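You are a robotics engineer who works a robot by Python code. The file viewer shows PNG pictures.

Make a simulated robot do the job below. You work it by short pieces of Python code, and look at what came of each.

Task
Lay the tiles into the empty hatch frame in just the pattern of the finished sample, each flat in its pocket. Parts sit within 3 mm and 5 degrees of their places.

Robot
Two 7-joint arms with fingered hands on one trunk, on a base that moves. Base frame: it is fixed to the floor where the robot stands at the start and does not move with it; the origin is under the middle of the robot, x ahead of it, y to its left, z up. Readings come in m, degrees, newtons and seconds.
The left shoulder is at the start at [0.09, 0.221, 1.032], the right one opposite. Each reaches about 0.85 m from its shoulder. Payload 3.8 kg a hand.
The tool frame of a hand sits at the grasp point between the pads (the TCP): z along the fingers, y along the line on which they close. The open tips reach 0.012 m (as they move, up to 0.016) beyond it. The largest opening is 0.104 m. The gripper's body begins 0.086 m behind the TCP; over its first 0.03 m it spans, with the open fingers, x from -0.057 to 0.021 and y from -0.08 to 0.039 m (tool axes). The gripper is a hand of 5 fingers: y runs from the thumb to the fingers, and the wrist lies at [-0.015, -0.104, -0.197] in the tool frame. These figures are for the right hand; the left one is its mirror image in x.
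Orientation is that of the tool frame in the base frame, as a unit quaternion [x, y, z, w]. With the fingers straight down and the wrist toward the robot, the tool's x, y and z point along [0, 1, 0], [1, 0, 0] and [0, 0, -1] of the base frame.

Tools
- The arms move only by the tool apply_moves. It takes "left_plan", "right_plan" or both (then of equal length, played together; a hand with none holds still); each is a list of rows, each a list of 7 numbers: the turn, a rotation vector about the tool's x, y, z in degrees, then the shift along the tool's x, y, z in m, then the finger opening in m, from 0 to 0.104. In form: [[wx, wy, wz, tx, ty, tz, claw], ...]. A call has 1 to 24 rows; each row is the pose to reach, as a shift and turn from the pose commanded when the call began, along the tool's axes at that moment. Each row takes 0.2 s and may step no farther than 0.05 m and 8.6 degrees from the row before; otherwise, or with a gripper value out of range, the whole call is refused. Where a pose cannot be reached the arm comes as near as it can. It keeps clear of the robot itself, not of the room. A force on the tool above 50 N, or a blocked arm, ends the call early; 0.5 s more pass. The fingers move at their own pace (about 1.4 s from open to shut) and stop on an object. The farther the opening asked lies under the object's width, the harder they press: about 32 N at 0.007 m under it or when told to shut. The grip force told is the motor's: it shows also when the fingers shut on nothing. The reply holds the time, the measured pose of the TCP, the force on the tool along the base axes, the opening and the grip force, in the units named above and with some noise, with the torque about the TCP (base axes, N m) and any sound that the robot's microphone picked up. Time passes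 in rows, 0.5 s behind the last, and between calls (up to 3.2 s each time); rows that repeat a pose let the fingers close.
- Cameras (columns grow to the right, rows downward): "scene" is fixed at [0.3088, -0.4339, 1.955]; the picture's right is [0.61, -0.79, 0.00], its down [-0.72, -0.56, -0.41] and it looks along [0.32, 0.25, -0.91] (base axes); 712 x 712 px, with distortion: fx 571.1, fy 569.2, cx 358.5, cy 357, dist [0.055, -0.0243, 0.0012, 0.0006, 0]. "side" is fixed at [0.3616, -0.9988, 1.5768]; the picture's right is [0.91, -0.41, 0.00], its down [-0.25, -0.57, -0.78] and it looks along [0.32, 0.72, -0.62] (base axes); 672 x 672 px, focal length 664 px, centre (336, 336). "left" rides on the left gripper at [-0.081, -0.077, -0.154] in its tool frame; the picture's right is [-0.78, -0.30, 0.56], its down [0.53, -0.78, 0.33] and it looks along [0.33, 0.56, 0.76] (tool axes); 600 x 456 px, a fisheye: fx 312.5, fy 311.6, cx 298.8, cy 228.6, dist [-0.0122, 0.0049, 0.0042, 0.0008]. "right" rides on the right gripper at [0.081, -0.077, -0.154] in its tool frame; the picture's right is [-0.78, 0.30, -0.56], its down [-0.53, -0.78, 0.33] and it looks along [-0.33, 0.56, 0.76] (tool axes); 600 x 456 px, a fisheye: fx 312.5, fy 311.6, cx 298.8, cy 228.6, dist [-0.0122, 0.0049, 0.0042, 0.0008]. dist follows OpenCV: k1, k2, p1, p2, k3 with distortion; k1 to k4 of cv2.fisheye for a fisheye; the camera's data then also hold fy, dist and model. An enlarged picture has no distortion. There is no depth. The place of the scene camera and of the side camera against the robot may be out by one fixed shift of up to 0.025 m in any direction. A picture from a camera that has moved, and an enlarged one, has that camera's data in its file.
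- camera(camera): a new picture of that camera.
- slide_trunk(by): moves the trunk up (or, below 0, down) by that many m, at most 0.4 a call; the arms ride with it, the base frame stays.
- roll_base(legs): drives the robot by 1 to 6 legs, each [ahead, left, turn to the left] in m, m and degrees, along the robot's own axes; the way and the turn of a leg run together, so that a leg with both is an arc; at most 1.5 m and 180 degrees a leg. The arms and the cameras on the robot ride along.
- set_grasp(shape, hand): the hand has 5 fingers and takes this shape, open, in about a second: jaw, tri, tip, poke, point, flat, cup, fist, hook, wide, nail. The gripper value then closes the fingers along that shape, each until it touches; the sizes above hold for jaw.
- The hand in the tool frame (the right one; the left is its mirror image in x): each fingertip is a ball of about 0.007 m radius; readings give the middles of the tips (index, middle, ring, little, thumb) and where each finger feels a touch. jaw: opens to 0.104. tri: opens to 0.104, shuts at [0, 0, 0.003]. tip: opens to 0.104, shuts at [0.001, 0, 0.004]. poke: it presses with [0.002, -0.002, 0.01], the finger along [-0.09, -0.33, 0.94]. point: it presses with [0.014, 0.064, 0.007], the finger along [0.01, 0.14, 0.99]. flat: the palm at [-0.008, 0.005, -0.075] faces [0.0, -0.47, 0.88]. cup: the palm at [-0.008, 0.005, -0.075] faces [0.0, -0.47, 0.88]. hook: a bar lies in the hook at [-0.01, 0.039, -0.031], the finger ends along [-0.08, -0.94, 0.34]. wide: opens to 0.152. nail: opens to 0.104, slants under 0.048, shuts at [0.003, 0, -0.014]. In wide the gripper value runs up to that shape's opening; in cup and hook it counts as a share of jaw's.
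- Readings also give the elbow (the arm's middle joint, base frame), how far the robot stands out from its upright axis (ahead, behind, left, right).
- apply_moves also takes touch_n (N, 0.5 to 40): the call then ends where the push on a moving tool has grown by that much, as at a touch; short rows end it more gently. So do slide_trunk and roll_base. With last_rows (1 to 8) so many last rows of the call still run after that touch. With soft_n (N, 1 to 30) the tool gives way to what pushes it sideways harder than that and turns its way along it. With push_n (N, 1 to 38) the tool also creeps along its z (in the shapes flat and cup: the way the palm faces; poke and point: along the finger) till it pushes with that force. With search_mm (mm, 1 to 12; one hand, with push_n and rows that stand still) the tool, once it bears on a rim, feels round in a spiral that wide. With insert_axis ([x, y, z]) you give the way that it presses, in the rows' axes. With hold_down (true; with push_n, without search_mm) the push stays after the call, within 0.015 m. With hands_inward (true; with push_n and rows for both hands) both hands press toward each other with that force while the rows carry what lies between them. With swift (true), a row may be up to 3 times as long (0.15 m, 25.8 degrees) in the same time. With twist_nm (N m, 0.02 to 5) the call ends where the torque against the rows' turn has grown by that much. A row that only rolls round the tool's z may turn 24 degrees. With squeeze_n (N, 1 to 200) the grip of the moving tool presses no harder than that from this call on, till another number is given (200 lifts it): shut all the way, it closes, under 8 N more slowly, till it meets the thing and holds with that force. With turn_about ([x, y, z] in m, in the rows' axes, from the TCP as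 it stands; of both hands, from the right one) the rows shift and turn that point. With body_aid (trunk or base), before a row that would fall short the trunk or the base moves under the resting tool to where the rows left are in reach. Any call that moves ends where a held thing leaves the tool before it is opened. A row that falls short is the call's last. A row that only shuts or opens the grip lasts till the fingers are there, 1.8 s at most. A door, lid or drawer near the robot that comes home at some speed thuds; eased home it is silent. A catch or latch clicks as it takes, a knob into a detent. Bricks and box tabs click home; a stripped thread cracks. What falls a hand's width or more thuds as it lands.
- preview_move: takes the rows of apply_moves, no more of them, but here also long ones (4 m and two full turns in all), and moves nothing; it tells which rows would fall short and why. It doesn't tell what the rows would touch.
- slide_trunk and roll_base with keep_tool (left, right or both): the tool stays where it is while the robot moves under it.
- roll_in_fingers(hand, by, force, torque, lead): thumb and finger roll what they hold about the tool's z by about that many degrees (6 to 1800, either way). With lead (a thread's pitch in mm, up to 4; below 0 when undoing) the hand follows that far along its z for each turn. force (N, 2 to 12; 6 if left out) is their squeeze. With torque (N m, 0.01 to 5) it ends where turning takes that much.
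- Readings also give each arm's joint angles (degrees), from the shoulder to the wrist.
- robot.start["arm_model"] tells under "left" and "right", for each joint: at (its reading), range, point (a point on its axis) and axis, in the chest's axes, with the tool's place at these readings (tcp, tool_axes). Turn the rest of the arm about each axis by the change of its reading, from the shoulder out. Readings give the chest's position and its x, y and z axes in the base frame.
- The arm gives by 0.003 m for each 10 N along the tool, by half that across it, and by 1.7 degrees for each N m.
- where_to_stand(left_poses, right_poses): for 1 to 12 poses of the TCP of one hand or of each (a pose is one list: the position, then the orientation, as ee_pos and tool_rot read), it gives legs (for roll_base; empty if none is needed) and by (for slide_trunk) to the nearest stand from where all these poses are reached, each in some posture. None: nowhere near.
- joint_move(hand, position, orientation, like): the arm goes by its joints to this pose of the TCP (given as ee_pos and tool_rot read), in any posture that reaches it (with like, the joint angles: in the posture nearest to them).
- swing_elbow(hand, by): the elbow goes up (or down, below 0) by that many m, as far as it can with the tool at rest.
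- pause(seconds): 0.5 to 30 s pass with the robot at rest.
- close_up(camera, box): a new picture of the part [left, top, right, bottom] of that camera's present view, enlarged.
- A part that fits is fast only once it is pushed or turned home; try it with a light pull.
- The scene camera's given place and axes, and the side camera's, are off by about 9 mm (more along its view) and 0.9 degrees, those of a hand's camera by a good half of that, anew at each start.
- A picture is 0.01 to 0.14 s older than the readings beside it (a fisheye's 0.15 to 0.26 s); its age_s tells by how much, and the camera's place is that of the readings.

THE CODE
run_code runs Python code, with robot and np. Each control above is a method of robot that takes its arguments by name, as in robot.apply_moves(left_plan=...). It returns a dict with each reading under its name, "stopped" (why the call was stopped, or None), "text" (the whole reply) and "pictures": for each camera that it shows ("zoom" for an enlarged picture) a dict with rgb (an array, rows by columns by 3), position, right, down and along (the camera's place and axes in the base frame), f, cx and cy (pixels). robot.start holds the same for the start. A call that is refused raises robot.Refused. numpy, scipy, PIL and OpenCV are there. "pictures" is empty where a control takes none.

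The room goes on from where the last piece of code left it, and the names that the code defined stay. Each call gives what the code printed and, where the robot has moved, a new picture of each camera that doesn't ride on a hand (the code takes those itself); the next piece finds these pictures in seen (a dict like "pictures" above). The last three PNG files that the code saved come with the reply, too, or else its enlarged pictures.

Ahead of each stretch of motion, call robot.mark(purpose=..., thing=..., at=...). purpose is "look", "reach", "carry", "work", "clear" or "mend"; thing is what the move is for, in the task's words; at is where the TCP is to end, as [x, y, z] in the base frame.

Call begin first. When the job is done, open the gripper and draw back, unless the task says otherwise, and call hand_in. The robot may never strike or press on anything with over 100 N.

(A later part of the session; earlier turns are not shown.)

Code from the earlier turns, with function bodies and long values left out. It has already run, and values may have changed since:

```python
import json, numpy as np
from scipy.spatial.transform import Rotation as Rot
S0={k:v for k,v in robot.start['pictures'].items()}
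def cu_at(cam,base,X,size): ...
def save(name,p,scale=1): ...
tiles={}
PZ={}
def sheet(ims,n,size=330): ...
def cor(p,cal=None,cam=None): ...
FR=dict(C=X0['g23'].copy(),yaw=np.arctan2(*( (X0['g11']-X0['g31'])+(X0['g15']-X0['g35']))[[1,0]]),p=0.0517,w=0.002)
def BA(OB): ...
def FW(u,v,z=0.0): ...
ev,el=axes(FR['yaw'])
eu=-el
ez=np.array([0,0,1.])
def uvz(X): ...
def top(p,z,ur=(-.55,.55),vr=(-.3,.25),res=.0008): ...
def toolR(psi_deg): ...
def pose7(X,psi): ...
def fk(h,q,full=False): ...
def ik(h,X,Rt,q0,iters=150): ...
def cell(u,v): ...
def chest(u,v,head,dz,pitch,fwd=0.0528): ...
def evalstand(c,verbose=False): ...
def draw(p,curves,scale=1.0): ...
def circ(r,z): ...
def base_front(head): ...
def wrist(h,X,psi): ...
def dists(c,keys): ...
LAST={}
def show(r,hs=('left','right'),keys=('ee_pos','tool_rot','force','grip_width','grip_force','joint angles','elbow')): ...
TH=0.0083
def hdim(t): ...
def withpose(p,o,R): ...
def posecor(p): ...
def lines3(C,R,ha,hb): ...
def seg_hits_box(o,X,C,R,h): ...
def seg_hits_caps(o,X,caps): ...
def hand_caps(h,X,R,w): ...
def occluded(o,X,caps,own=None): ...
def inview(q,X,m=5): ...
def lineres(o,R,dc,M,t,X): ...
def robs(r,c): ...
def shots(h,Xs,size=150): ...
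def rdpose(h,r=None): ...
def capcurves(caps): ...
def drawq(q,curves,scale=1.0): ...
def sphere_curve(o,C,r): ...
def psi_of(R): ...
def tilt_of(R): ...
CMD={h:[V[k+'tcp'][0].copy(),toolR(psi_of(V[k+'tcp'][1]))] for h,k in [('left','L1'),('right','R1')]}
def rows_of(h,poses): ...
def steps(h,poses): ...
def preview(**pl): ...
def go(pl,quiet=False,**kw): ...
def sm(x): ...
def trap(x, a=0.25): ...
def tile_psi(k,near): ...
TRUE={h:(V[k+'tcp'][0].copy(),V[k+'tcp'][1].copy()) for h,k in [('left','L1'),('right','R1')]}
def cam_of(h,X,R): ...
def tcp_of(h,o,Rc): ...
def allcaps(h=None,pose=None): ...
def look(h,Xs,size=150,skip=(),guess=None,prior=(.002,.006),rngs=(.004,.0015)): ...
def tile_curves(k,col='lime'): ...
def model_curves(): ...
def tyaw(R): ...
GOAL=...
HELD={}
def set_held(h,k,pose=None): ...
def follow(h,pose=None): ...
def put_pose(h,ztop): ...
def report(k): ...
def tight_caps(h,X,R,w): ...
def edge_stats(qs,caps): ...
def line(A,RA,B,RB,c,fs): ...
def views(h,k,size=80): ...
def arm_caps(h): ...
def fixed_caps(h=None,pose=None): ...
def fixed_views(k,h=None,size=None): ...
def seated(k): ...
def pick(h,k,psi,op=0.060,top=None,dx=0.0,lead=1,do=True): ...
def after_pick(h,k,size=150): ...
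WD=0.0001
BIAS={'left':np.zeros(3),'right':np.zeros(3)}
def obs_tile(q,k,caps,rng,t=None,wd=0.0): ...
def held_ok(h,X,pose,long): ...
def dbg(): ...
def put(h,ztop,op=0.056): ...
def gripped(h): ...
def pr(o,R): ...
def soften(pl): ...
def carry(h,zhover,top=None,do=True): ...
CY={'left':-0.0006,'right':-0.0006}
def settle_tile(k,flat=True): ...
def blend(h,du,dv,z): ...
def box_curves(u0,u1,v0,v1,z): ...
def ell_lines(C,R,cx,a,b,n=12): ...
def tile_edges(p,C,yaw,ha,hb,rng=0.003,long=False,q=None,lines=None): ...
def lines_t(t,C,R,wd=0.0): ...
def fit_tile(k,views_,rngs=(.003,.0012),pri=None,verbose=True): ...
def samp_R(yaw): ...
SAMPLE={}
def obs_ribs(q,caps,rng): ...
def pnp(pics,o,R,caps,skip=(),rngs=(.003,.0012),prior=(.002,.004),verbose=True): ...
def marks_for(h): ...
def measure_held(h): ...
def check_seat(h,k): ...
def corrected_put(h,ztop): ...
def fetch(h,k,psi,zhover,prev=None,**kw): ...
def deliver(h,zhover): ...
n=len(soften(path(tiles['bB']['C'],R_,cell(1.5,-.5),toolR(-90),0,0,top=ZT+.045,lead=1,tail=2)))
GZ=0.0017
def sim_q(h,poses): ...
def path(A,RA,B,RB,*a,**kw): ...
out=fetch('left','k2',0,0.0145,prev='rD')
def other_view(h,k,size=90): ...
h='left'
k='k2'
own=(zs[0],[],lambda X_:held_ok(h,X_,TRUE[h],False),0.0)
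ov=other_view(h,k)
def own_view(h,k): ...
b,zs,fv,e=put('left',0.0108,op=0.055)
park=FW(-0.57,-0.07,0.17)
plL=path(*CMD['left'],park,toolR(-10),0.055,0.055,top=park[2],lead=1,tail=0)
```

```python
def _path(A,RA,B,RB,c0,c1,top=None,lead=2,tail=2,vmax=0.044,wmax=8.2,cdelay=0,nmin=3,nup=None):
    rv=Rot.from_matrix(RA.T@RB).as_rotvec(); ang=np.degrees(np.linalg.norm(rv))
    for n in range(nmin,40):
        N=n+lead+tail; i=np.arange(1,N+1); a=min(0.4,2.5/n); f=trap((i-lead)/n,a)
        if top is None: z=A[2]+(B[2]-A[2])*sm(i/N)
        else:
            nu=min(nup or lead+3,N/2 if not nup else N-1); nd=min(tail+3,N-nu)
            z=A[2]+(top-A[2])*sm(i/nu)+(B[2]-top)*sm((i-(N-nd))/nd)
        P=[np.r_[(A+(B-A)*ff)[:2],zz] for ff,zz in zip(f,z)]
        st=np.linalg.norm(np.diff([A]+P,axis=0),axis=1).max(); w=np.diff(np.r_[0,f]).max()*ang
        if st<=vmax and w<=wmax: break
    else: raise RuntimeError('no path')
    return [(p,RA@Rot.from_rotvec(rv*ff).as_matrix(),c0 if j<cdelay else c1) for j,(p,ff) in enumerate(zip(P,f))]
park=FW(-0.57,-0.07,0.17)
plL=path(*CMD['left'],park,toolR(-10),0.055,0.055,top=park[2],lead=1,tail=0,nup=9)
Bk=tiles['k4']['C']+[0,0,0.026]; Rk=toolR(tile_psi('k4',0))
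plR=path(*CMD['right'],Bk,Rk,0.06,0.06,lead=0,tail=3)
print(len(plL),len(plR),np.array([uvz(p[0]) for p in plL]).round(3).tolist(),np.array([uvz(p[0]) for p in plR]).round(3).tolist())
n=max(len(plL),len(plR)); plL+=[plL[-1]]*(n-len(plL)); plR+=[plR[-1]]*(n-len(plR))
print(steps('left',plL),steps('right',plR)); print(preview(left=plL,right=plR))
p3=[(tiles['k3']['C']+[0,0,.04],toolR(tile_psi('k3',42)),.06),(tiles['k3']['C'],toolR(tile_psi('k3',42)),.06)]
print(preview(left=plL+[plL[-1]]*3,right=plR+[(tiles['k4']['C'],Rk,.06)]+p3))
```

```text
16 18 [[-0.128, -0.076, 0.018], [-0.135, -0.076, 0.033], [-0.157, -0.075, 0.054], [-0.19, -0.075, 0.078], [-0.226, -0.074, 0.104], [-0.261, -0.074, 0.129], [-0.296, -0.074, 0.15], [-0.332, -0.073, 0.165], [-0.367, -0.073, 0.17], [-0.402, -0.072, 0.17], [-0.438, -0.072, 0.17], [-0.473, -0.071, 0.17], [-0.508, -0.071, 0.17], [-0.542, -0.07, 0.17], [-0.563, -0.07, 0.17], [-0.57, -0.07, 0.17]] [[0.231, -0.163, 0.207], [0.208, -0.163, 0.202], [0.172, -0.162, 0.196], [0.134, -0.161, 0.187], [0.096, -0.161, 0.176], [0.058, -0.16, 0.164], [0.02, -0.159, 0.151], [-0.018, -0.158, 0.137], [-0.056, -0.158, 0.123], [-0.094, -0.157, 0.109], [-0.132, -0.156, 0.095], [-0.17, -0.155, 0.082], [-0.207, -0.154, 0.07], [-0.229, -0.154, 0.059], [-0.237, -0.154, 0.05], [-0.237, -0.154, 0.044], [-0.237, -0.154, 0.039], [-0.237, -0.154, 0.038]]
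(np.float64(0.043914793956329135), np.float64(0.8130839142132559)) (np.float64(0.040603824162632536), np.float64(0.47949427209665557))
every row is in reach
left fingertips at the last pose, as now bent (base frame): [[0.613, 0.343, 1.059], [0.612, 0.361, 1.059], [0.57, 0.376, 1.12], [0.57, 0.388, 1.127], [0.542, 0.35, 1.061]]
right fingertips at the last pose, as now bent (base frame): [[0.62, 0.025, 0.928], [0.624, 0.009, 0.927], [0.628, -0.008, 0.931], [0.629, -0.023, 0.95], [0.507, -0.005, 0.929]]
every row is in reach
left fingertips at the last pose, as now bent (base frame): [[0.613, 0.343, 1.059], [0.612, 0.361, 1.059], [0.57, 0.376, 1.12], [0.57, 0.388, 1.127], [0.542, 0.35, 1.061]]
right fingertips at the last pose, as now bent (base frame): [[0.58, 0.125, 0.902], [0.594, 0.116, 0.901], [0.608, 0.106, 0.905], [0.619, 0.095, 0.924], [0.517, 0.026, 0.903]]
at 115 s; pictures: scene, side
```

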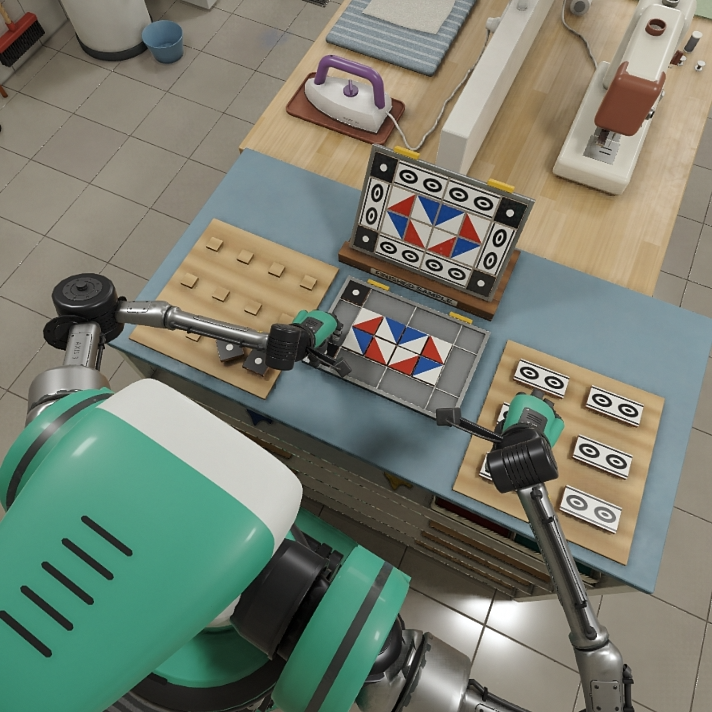

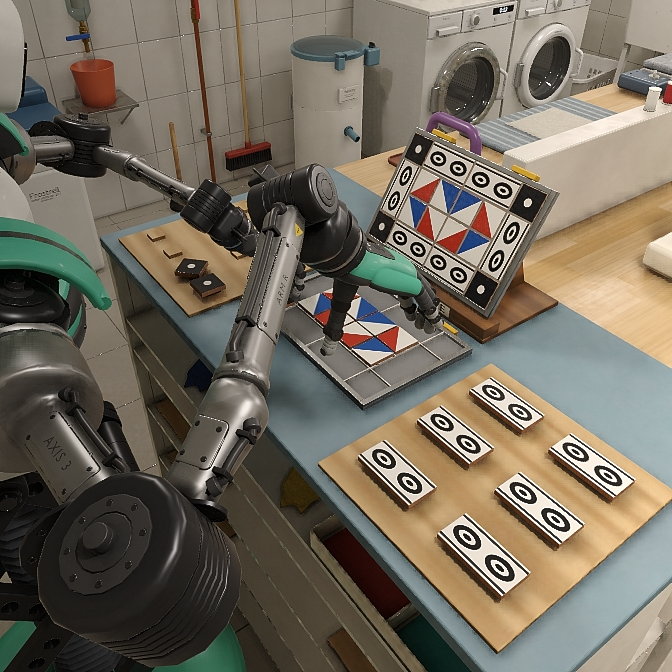

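```python
robot.mark(purpose='reach',thing='black corner tile',at=(tiles['k4']['C']+[0,0,GZ]).round(3).tolist())
r=robot.set_grasp(shape='tri',hand='right'); LAST.update(r)
r=go({'left':plL,'right':plR}); print(r['right_fingertips'])
b,zs=look('right',[tiles['k4']['C'],tiles['k3']['C'],FW(-.13,-.07),FW(-.11,0)],170,prior=(.002,.005))
print('tile in tool',TRUE['right'][1].T@(tiles['k4']['C']-TRUE['right'][0]))
settle_tile('k2')
save('a',drawq(b,model_curves(),2))
```

```text
t 119.4 left stopped None | read-cmd mm [ 0.6 -2.9 -0.1] F [-0.4, -0.5, 0.2] w 0.0547 gf 0.1 q [79.4, 106.2, -67.9, 100.4, 101.5, -59.8, -10.0] elbow z 1.2252
t 119.4 right stopped None | read-cmd mm [-2.4 -3.2 -1.6] F [0.4, -0.4, 0.5] w 0.0584 gf 0.1 q [80.2, -8.6, -92.0, 95.8, 38.7, -96.4, 95.9] elbow z 1.1251
   ["left joints allow a turn about the tool's z of: [90.0, -100.0]", "right joints allow a turn about the tool's z of: [40.0, -160.0]"]
[[0.0093, 0.0371, 0.004], [-0.0093, 0.0367, 0.003], [-0.0251, -0.0069, -0.0552], [-0.0371, -0.0087, -0.0617], [-0.0001, -0.0384, 0.0027]]
pnp {'edges': (112, 1.02), 'prints': (33, 0.34), 'sample': (9, 2.18)} sd [0.36 0.72 0.4 ]
right true-cmd uvz mm [-0.98 -2.95  2.93] dpsi 0.34 tilt [ 0.2 -0.4] true-read [-0.7  3.6  4.5]
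tile in tool [-0.0009  0.0031  0.0289]
fit k2 [('scene', [11, 11, 11, 11, 12])] in 49 / 56 med mm 0.019
k2 off mm u 0.30 v 0.30 top over ribs 4.90  dyaw 0.87  tilt [0.01 0.  ]
at 119 s; pictures: scene, side, a.png
```

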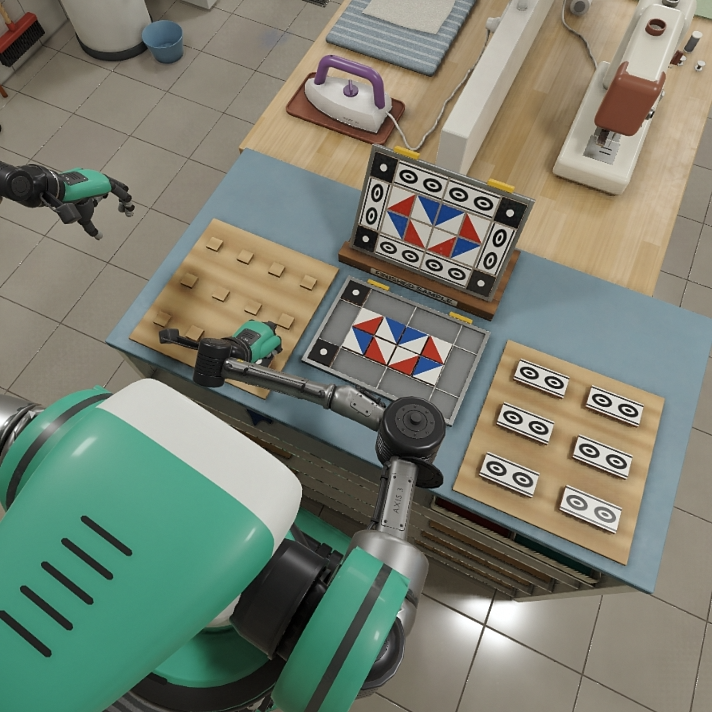

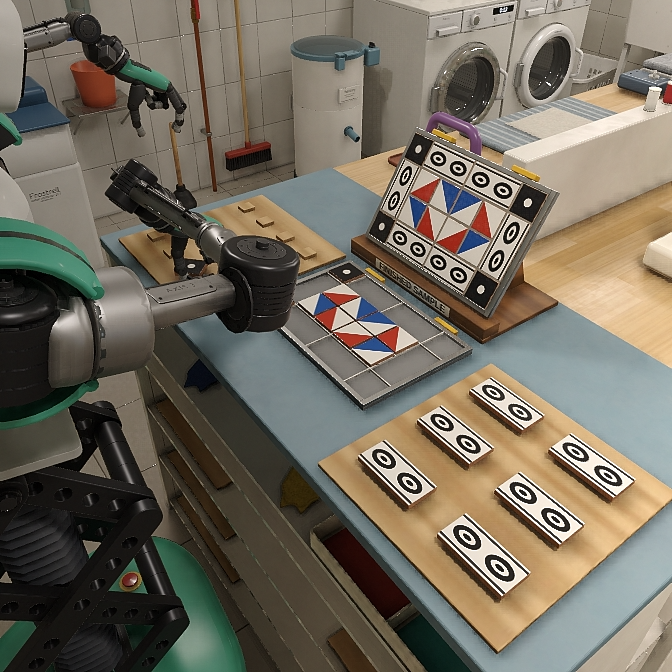

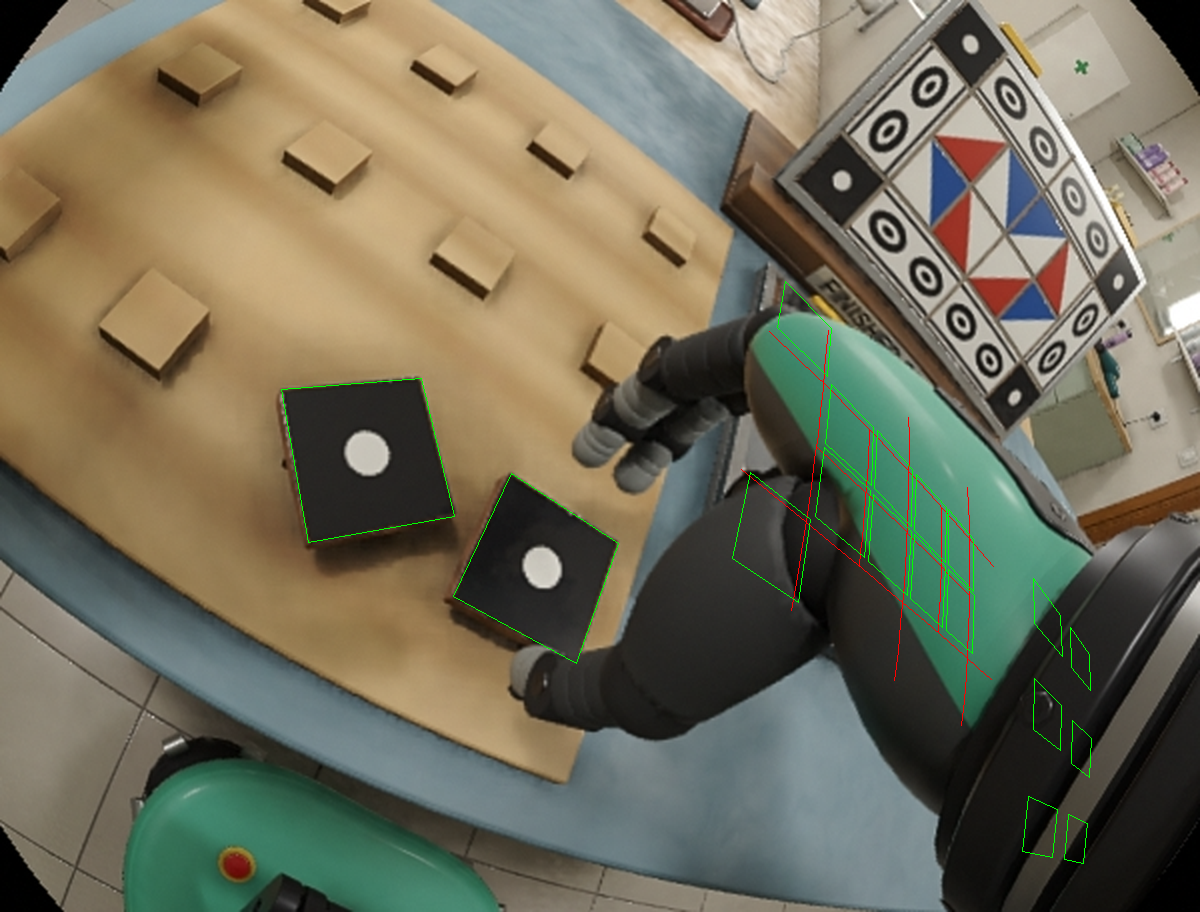

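```python
for kk in ['k3','k4','L1','L2','L3','L4','L5','L6']:
    t=tiles[kk]; old=t['C'].copy(); oy=tyaw(t['R'])
    vs=[(cor(PZ[(c,kk)]),[],None,0.0) for c in ('scene','side')]
    t['C'],t['R']=fit_tile(kk,vs,(.0015,.001),pri=(.002,.0002,.001)); t['yaw']=np.arctan2(t['R'][1,0],t['R'][0,0]); print('   ',((t['C']-old)*1e3).round(2),round(tyaw(t['R'])-oy,2))
_ot=obs_tile
def obs_tile(q,k,caps,rng,t=None,wd=0.0): return _ot(q,k,caps,rng,t,0.0 if k[0]=='k' else wd)
SP={t['uv']:t['C'] for t in SAMPLE.values()}
b,zs=look('right',[tiles['k4']['C'],tiles['k3']['C'],SP[(-1,-1.5)],SP[(-2.5,0)],SP[(.5,.5)]],150,prior=(.003,.005),guess=TRUE['right'])
print('tile in tool',TRUE['right'][1].T@(tiles['k4']['C']-TRUE['right'][0]))
X,Rt=TRUE['right']; tips=X+np.array(LAST['right_fingertips'])@Rt.T; ims=[]
for cam in ('side','scene'):
    q=cor(cu_at(cam,cor(S0[cam]),tips[4] if cam=='side' else tips[0],45)); ims.append(drawq(q,[(sphere_curve(q['position'],tips[j],rr),'red') for j,rr in ((0,.0066),(1,.0063),(4,.0077))]))
ims.append(drawq(zs[0],[(sphere_curve(zs[0]['position'],tips[j],rr),'red') for j,rr in ((0,.0066),(1,.0063),(4,.0077))]+tile_curves('k4')))
save('a',sheet(ims,3,600))
```

```text
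fit k3 [('scene', [11, 11, 11, 11, 12]), ('side', [11, 11, 11, 11, 12])] in 85 / 112 med mm 0.042
    [ 0.05 -0.02 -0.06] 0.1
fit k4 [('scene', [11, 11, 11, 11, 12]), ('side', [11, 11, 11, 11, 12])] in 94 / 112 med mm 0.034
    [ 0.06  0.06 -0.08] 0.04
fit L1 [('scene', [7, 7, 24, 24, 24]), ('side', [7, 7, 24, 24, 24])] in 169 / 172 med mm 0.052
    [ 0.03 -0.01 -0.02] 0.01
fit L2 [('scene', [7, 7, 24, 24, 24]), ('side', [7, 7, 24, 24, 24])] in 169 / 172 med mm 0.049
    [ 0.06 -0.   -0.07] 0.01
fit L3 [('scene', [7, 7, 24, 24, 24]), ('side', [7, 7, 24, 24, 24])] in 169 / 172 med mm 0.056
    [-0.   -0.04  0.04] 0.01
fit L4 [('scene', [7, 7, 24, 24, 24]), ('side', [7, 7, 24, 24, 24])] in 169 / 172 med mm 0.056
    [ 0.   -0.03  0.02] 0.01
fit L5 [('scene', [7, 7, 24, 24, 24]), ('side', [7, 7, 24, 24, 24])] in 169 / 172 med mm 0.062
    [-0.01 -0.06  0.09] 0.02
fit L6 [('scene', [7, 7, 24, 24, 24]), ('side', [7, 7, 24, 24, 24])] in 166 / 172 med mm 0.06
    [-0.02 -0.04  0.08] 0.02
pnp {'edges': (97, 1.65), 'prints': (27, 0.63), 'sample': (270, 0.21)} sd [0.11 0.26 0.53]
right true-cmd uvz mm [-0.85 -3.67  2.69] dpsi -0.2 tilt [-0.08 -0.23] true-read [-1.4  3.3  4.3]
tile in tool [-0.0008  0.0039  0.0288]
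at 119 s; pictures: a.png
```

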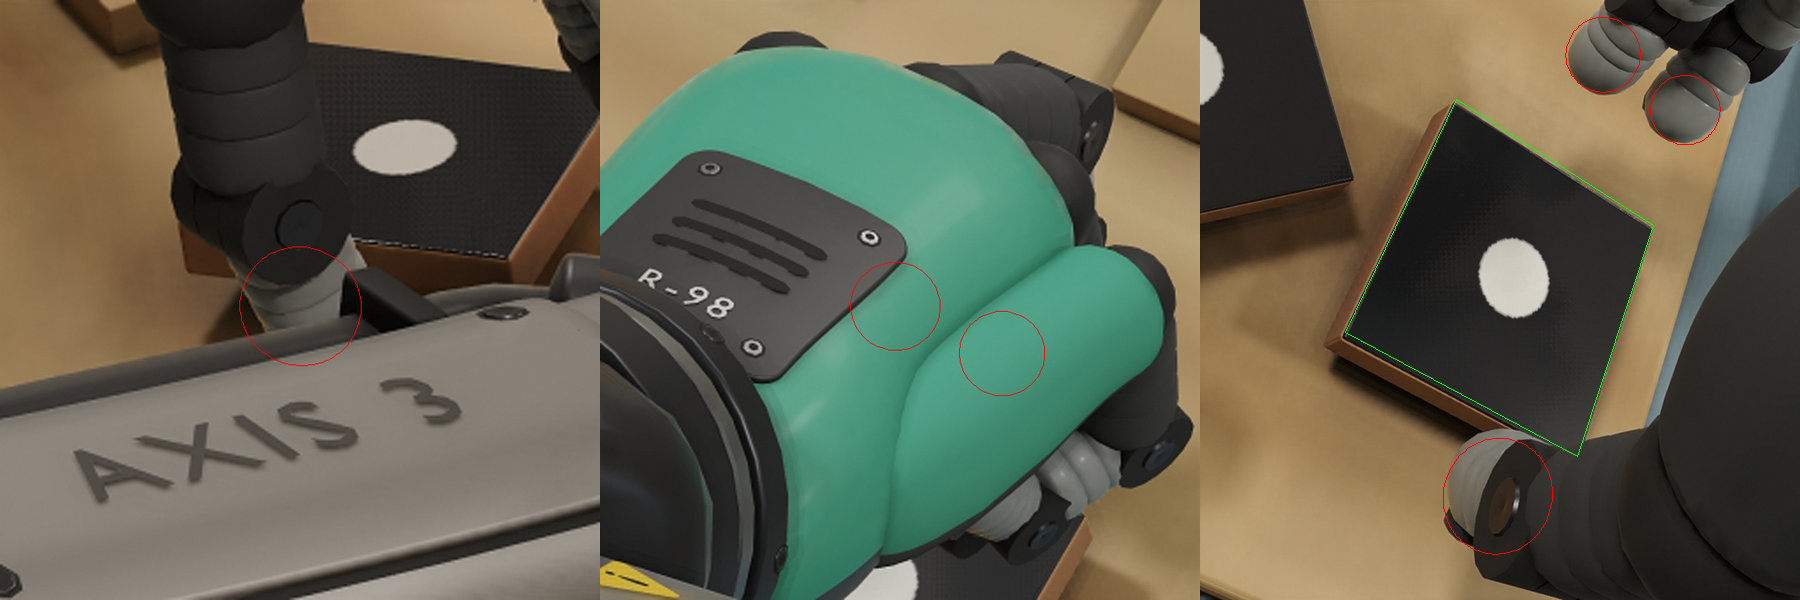

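```python
CMD['right'][0]=CMD['right'][0]-0.0009*eu-0.0030*ev
k='k4'; h='right'; B=tiles[k]['C']+[0,0,0.0011]; RB=toolR(tile_psi(k,0))
pl=line(*CMD[h],B,RB,0.06,[(.8,.25),(1,.7),(1,.95),(1,1)])+[(B,RB,0.0)]
r=go({h:pl},squeeze_n=8)
def after_pick(h,k,size=150):
    X,R=CMD[h]; near=sorted([kk for kk,t in tiles.items() if t['state']=='tray' and kk!=k],key=lambda kk:np.linalg.norm(tiles[kk]['C']-(X+R[:,0]*(.08 if h=='right' else -.08))))[:2]
    lg=tiles[k]['long']
    b,zs=look(h,[tiles[k]['C']+(R[:,0]*(.012 if h=='right' else -.012) if lg else 0)]+[tiles[kk]['C'] for kk in near]+marks_for(h),190 if lg else size,skip=(k,),prior=(.0015,.004),rngs=(.003,.0012))
    old=tiles[k]['C'].copy(),tyaw(tiles[k]['R'])
    tiles[k]['C'],tiles[k]['R']=fit_tile(k,[(zs[0],[],lambda X_:held_ok(h,X_,TRUE[h],lg),0.0 if k[0]=='k' else WD)],pri=(.002,.0004,.01))
    set_held(h,k); print('tile moved mm',((tiles[k]['C']-old[0])*1e3).round(2),round(tyaw(tiles[k]['R'])-old[1],2),'in hand',(HELD[h][1]*1e3).round(2))
    return b,zs
b,zs=after_pick(h,k); print(r['right_fingertips'])
X,Rt=TRUE[h]; tips=X+np.array(LAST['right_fingertips'])@Rt.T
save('a',drawq(zs[0],[(sphere_curve(zs[0]['position'],tips[j],rr),'red') for j,rr in ((0,.0066),(1,.0063),(4,.0077))]+tile_curves('k4'),1.5))
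```

```text
t 122.0 right stopped None | read-cmd mm [ 1.1 -4.5  0.1] F [-0.1, 0.5, 0.3] w 0.0434 gf 8.0 q [75.6, -8.1, -92.5, 94.4, 33.9, -95.5, 94.4] elbow z 1.1035
   ['right_touch: [[0.0077, 0.0241, 0.004], [-0.0085, 0.0241, 0.0035], -, -, [0.0001, -0.0243, 0.0035]]', "right joints allow a turn about the tool's z of: [40.0, -160.0]"]
pnp {'edges': (53, 0.62), 'prints': (12, 0.13), 'sample': (223, 0.23)} sd [0.12 0.24 0.62]
right true-cmd uvz mm [ 0.4  -0.31  0.37] dpsi -0.26 tilt [-0.02  0.  ] true-read [-1.3  4.   0.3]
fit k4 [('right', [11, 5, 4, 6, 12])] in 38 / 38 med mm 0.019
tile moved mm [0.14 0.92 0.09] 0.18 in hand [1.28 0.64 1.38]
[[0.0082, 0.0298, 0.0039], [-0.0081, 0.0286, 0.0042], [-0.0256, -0.0068, -0.0603], [-0.0347, -0.0063, -0.0659], [0.0008, -0.0298, 0.0035]]
at 122 s; pictures: scene, side, a.png
```

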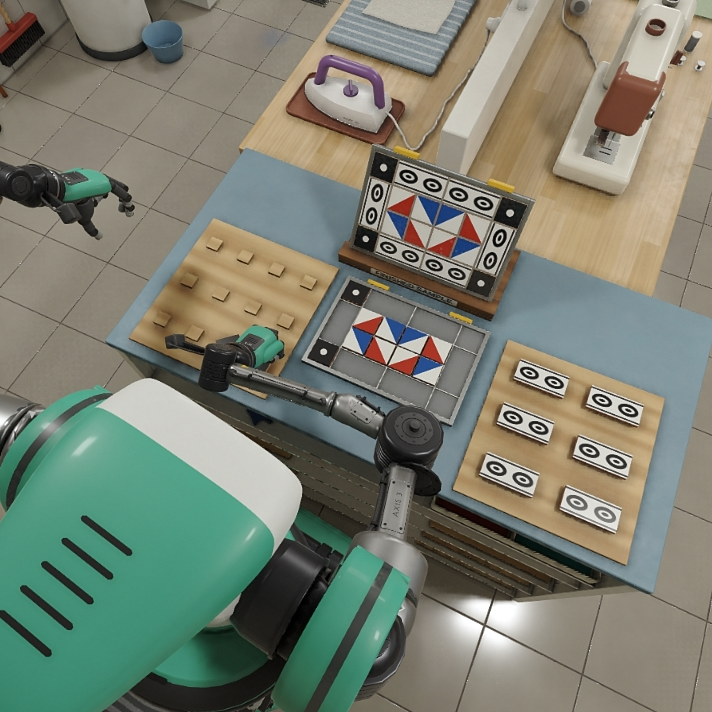

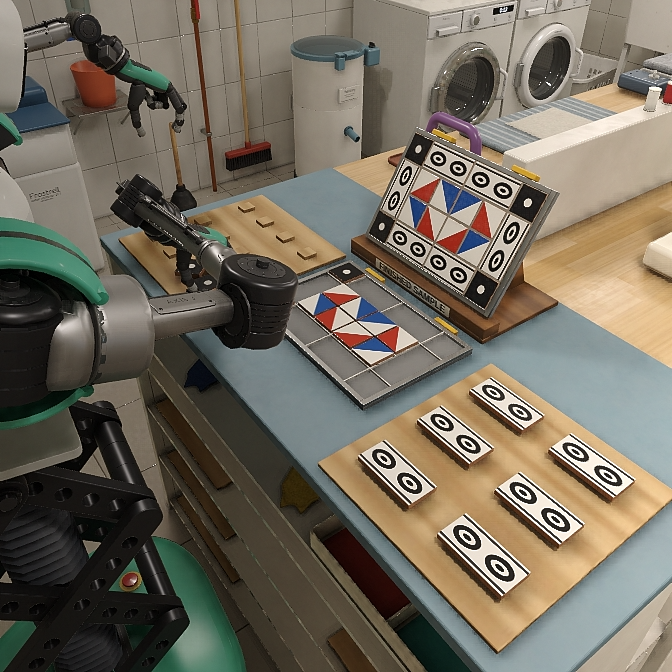

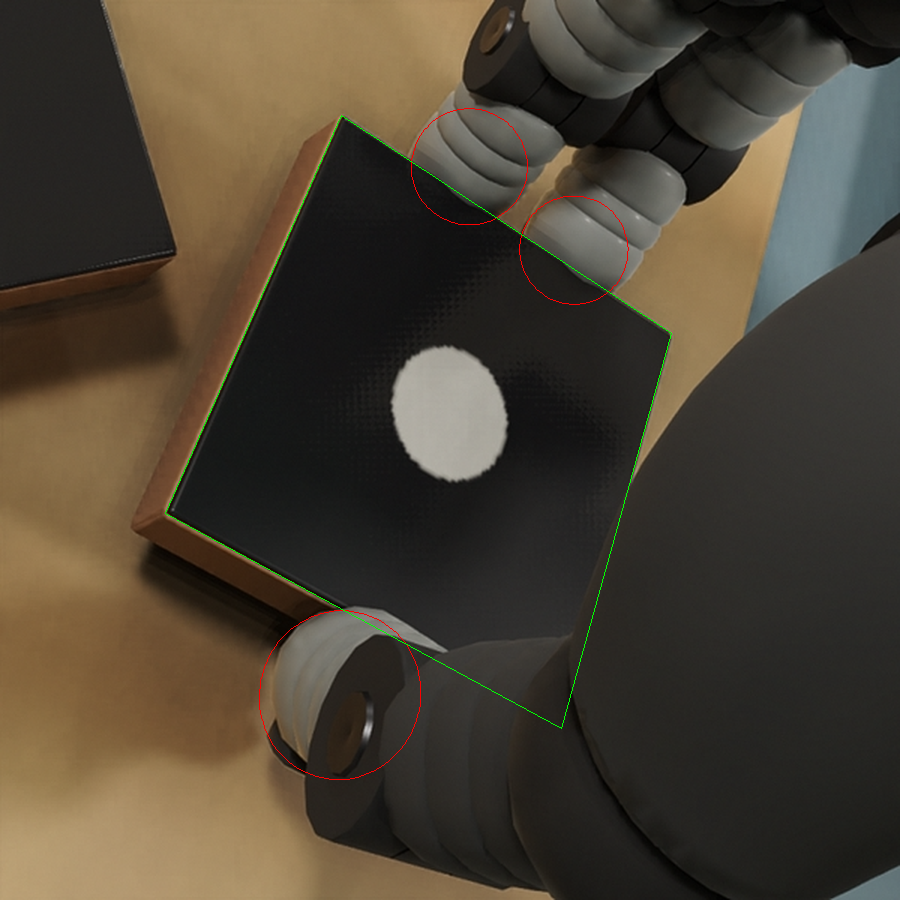

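```python
GOAL['k4']=(2.5,1.5,90); CY['right']=0.0002
out=deliver('right',0.017)
```

```text
k4 17 [0.041 0.041] psi -0.4 every row is in reach
t 125.6 right stopped None | read-cmd mm [ 1.4 -3.3 -0.1] F [0.1, 0.0, -0.7] w 0.0431 gf 7.9 q [77.2, 37.2, -79.6, 83.2, 49.8, -60.4, 46.9] elbow z 1.1309
   ['right_touch: [[0.0081, 0.0235, 0.0044], [-0.0084, 0.0248, 0.0039], -, -, [-0.0005, -0.0247, 0.0031]]', "right joints allow a turn about the tool's z of: [90.0, -80.0]"]
pnp {'ribs': (37, 0.1), 'edges': (112, 1.35), 'prints': (36, 0.12), 'sample': (33, 0.16)} sd [0.18 0.22 0.13]
right true-cmd uvz mm [-0.11  1.97  1.87] dpsi 0.09 tilt [0.08 0.11] true-read [0.5 3.9 2. ]
fit k4 [('right', [11, 5, 4, 6, 12])] in 36 / 38 med mm 0.028
k4 off mm u -0.22 v 2.12 top over ribs 18.64  dyaw -0.03  tilt [0.61 0.3 ]
fit k4 [('right', [11, 5, 3, 6, 12]), ('side', [1, 11, 3, 0, 5])] in 48 / 57 med mm 0.064
in hand mm [1.05 0.78 2.43] was [1.28 0.2  1.38]
k4 off mm u 0.13 v 2.55 top over ribs 17.83  dyaw -0.27  tilt [0.43 0.17]
at 126 s; pictures: scene, side, a.png
```

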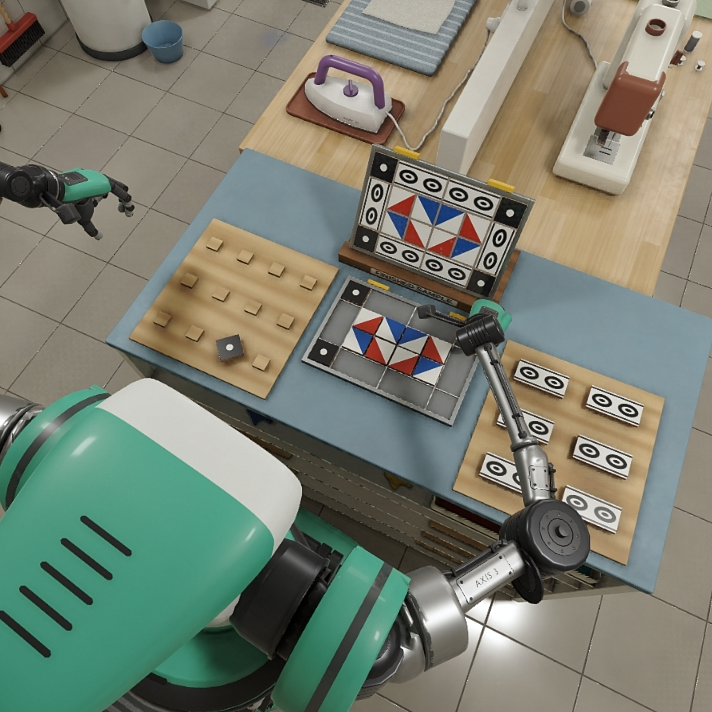

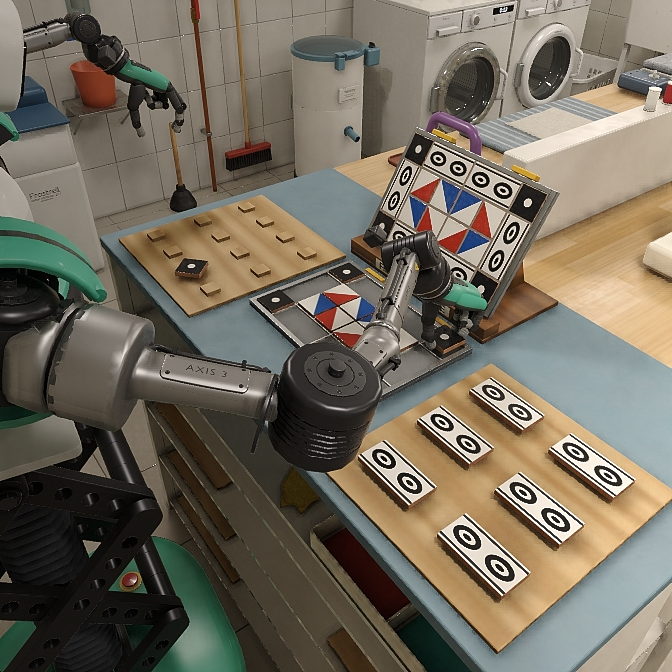

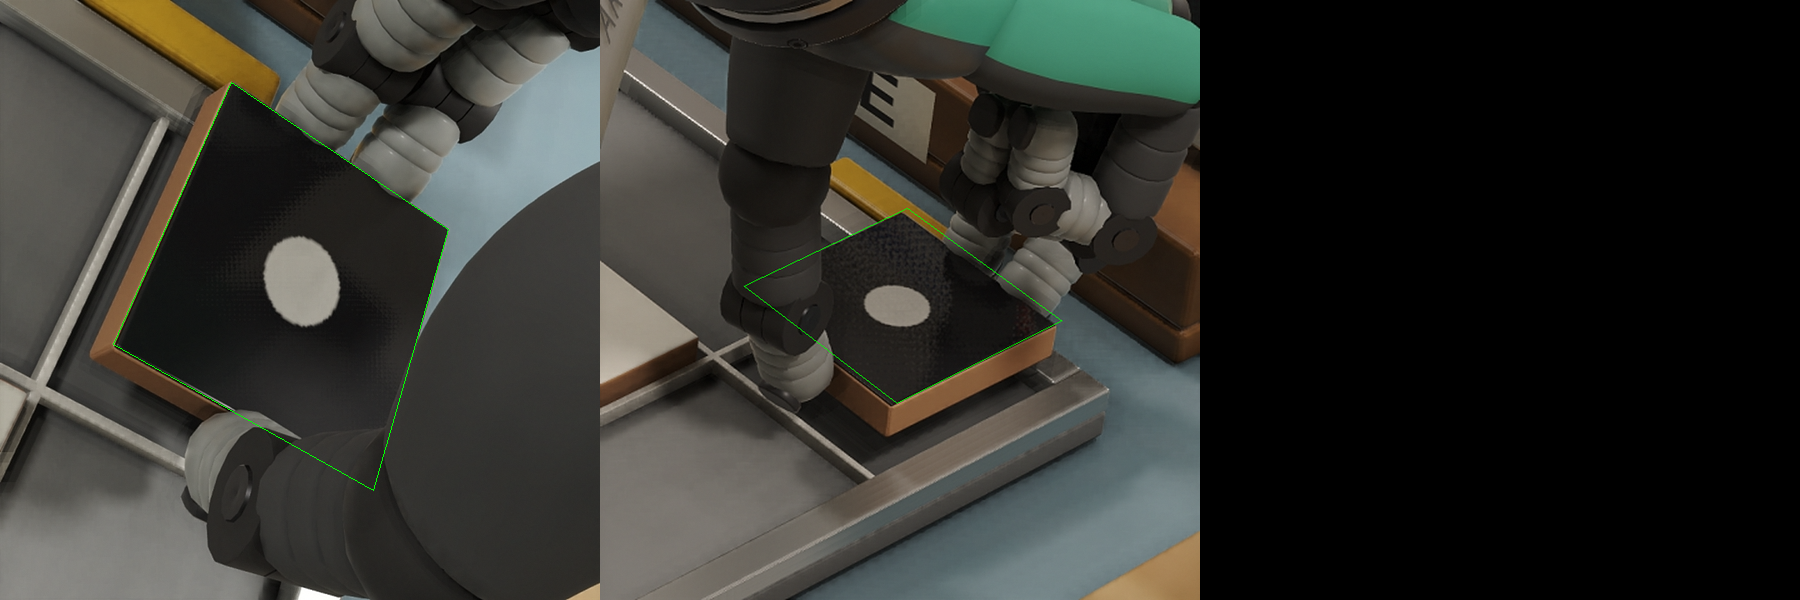

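```python
HELD['right']=('k4',np.array([.0013,.0005,.0016]),HELD['right'][2])
r=robot.pause(seconds=0.6); LAST.update(r); print(r['t'],((rdpose('right')[0]-CMD['right'][0])*1e3).round(1))
b,zs,fv,e=measure_held('right')
save('a',sheet([drawq(zs[0],tile_curves('k4'))]+[drawq(v[0],tile_curves('k4')) for v in fv],3,600))
```

```text
126.2 [ 1.3 -3.2  0.1]
pnp {'ribs': (38, 0.1), 'edges': (113, 1.34), 'prints': (36, 0.11), 'sample': (32, 0.2)} sd [0.17 0.21 0.12]
right true-cmd uvz mm [-0.4   1.69  0.  ] dpsi -0.09 tilt [0.2  0.12] true-read [ 0.2  4.  -0.1]
fit k4 [('right', [11, 5, 4, 6, 12])] in 36 / 38 med mm 0.016
k4 off mm u -0.54 v 1.85 top over ribs 16.75  dyaw -0.22  tilt [0.62 0.33]
fit k4 [('right', [11, 5, 4, 6, 12]), ('side', [1, 11, 3, 2, 10])] in 63 / 65 med mm 0.022
in hand mm [1.62 0.13 1.16] was [1.3 0.5 1.6]
k4 off mm u -0.74 v 1.62 top over ribs 17.22  dyaw -0.22  tilt [0.74 0.59]
at 126 s; pictures: scene, side, a.png
```

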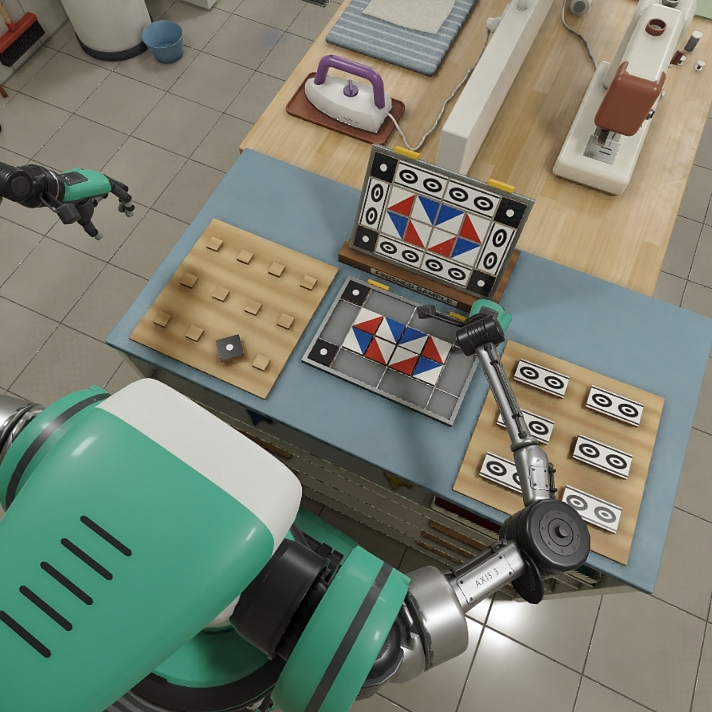

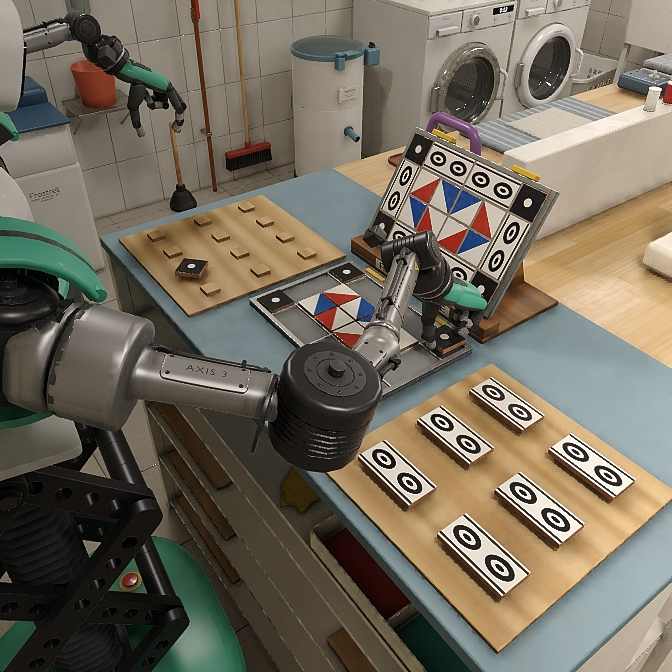

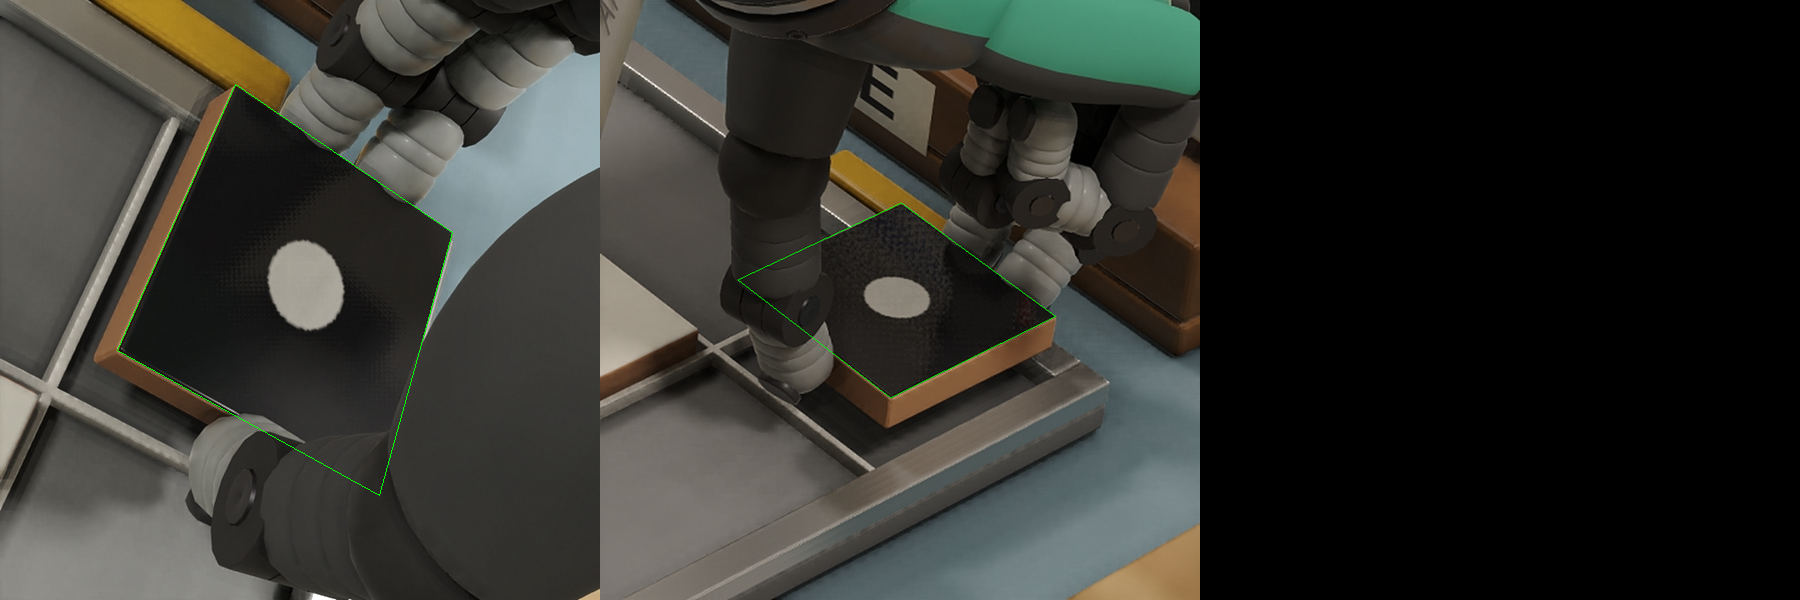

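```python
DELTA={'left':0.0,'right':np.radians(0.33)}
def rows_of(h,poses):
    X0_,R0=CMD[h]; rows=[]; D=Rot.from_euler('z',-DELTA[h]).as_matrix()
    for X,R,c in poses:
        rows.append([float(a) for a in np.r_[np.degrees(Rot.from_matrix(R0.T@R).as_rotvec()),R0.T@D@(X-X0_),c]])
    return rows
CMD['right'][0]=TRUE['right'][0].copy()
blend('right',-0.68,1.7,17.05)
b,zs,fv,e=put('right',0.0134,op=0.054)
```

```text
correction uvz mm [ 0.59 -1.61 -3.65] 0.22
t 128.1 right stopped None | read-cmd mm [-1.8 -4.   0.7] F [-1.8, -0.4, 1.7] w 0.0525 gf 0.0 q [76.8, 37.6, -79.5, 83.2, 50.3, -59.7, 46.2] elbow z 1.1301
   ['right_touch: [[0.0111, 0.0337, 0.0106], -, -, -, -]', "right joints allow a turn about the tool's z of: [100.0, -80.0]"]
pnp {'ribs': (31, 0.1), 'edges': (115, 1.4), 'prints': (36, 0.11), 'sample': (31, 0.16)} sd [0.17 0.22 0.13]
right true-cmd uvz mm [ 0.1  -0.22  0.33] dpsi 0.24 tilt [-0.26 -0.08] true-read [ 1.6  3.8 -0.4]
fit k4 [('right', [11, 5, 4, 5, 12]), ('side', [2, 11, 4, 11, 12])] in 75 / 77 med mm 0.028
k4 off mm u -0.53 v 0.13 top over ribs 4.68  dyaw 0.07  tilt [-0.04  0.25]
at 128 s; pictures: scene, side, a.png
```

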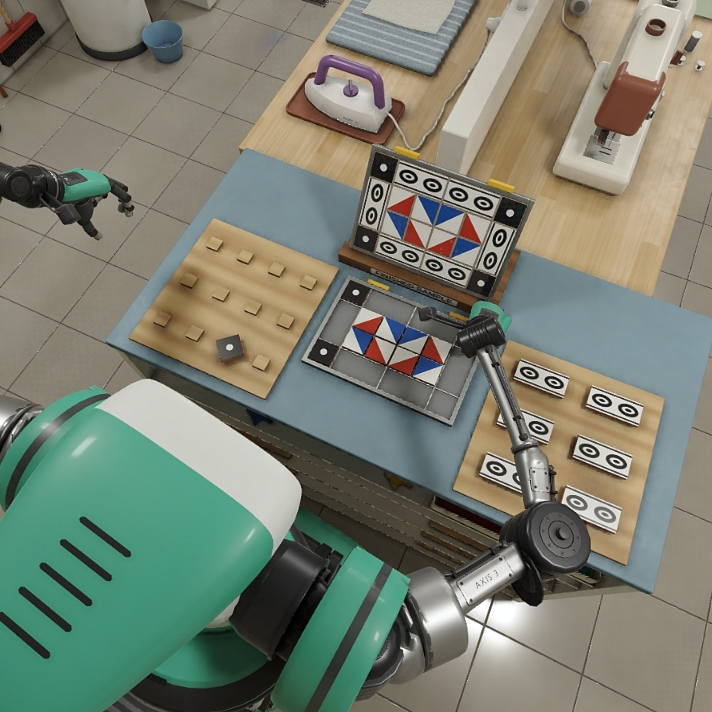

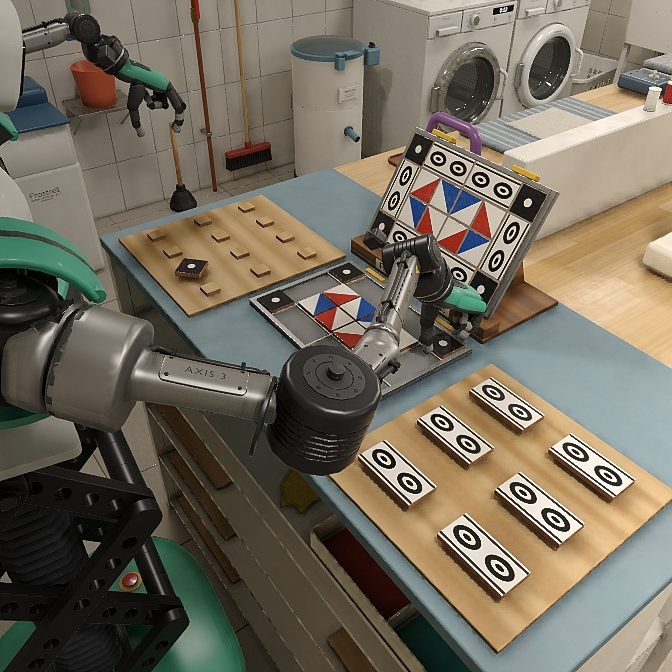

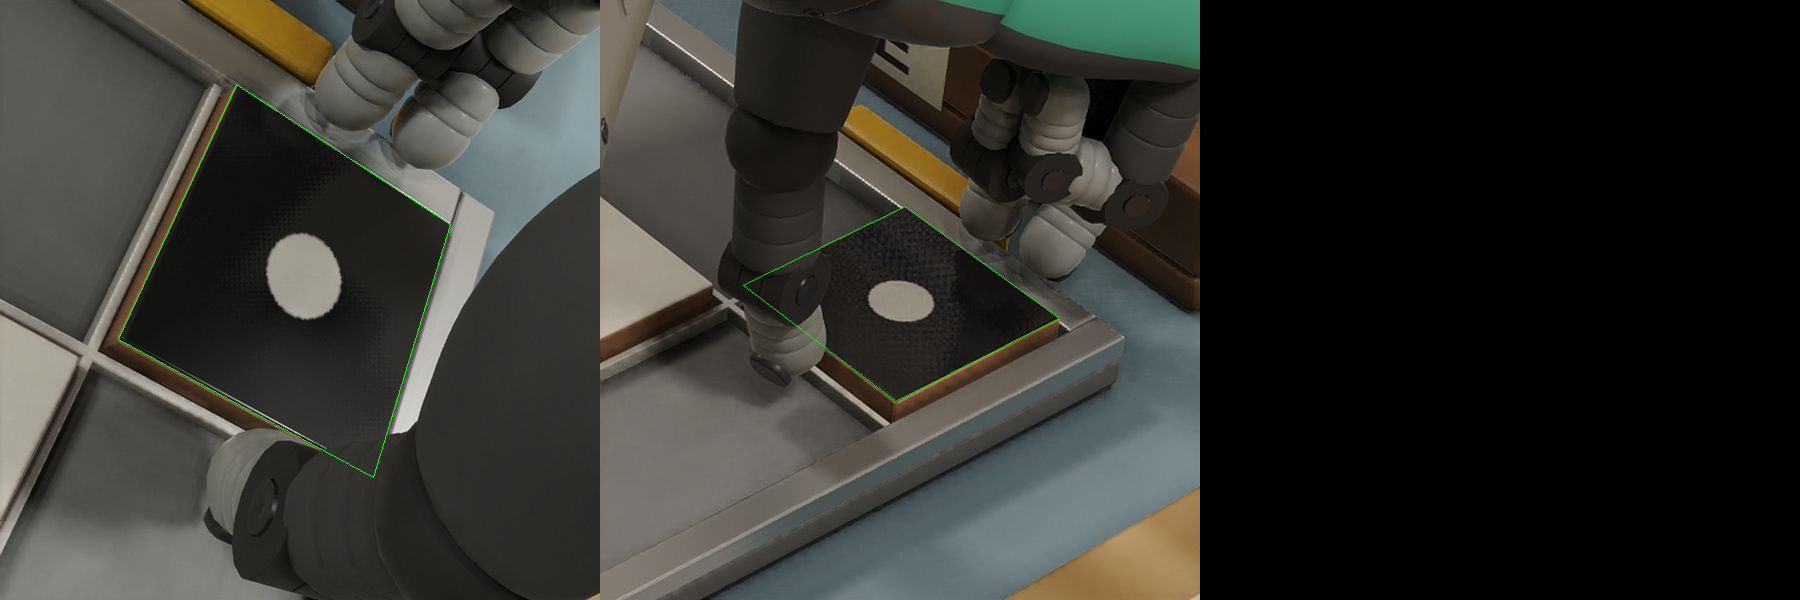

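```python
def corrected_put(h,ztop):
    k=HELD[h][0]; t=tiles[k]; u,v,yaw=GOAL[k]
    dy=np.radians((yaw-tyaw(t['R'])+180)%360-180); Rz=Rot.from_euler('z',dy).as_matrix()
    under=t['C']-t['R'][:,2]*TH; under[2]=t['C'][2]
    X,R=TRUE[h]; Xn=FW(u*FR['p'],v*FR['p'],ztop)+Rz@(X-under)
    err=X-CMD[h][0]; err[2]=BIAS[h][2]
    return Xn-err,Rz@CMD[h][1]
def soften(pl):
    # ease the last millimetres, so that the pictures show the hand at rest
    pl=list(pl); B=pl[-1][0]; H=max(p[0][2] for p in pl)-B[2]
    z=lambda p,f:(np.r_[p[0][:2],B[2]+H*f],p[1],p[2])
    return pl[:-3]+[z(pl[-3],.30),z(pl[-2],.09),z(pl[-1],.02),z(pl[-1],.004),pl[-1]]
GOAL['k3']=(2.5,-1.5,90); GZ=0.0018; CY['right']=0.0002
out=fetch('right','k3',42,0.0145,prev='k4')
```

```text
k3 19 [0.043 3.697] every row is in reach
t 133.3 right stopped None | read-cmd mm [ 0.3 -2.8 -0.1] F [-0.1, -0.8, -0.3] w 0.0423 gf 8.3 q [76.6, -8.9, -91.2, 87.4, 42.5, -66.9, 53.9] elbow z 1.1091
   ['right_touch: [[0.0089, 0.023, 0.0038], [-0.0086, 0.0233, 0.0039], -, -, [-0.0001, -0.0258, 0.0034]]', "right joints allow a turn about the tool's z of: [40.0, -80.0]"]
Traceback (most recent call last):
  File "code57", line 7, in fetch
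    b,zs=after_pick(h,k)
         ~~~~~~~~~~^^^^^
  File "code69", line 9, in after_pick
    b,zs=look(h,[tiles[k]['C']+(R[:,0]*(.012 if h=='right' else -.012) if lg else 0)]+[tiles[kk]['C'] for kk in near]+marks_for(h),190 if lg else size,skip=(k,),prior=(.0015,.004),rngs=(.003,.0012))
         ~~~~^^^^^^^^^^^^^^^^^^^^^^^^^^^^^^^^^^^^^^^^^^^^^^^^^^^^^^^^^^^^^^^^^^^^^^^^^^^^^^^^^^^^^^^^^^^^^^^^^^^^^^^^^^^^^^^^^^^^^^^^^^^^^^^^^^^^^^^^^^^^^^^^^^^^^^^^^^^^^^^^^^^^^^^^^^^^^^^^^^^^^^^^^
  File "code27", line 17, in look
    o,Rc=pnp(zs,o,Rc,allcaps(h,(X,R)),skip,rngs,prior)
         ~~~^^^^^^^^^^^^^^^^^^^^^^^^^^^^^^^^^^^^^^^^^^
  File "code55", line 34, in pnp
    ob=[x for x in ob if x]; A={f:np.concatenate([x[f] for x in ob]) for f in ('dc','M','t','X')}
                                  ~~~~~~~~~~~~~~^^^^^^^^^^^^^^^^^^^^
ValueError: need at least one array to concatenate
at 133 s; pictures: scene, side, 588_zoom.png
```

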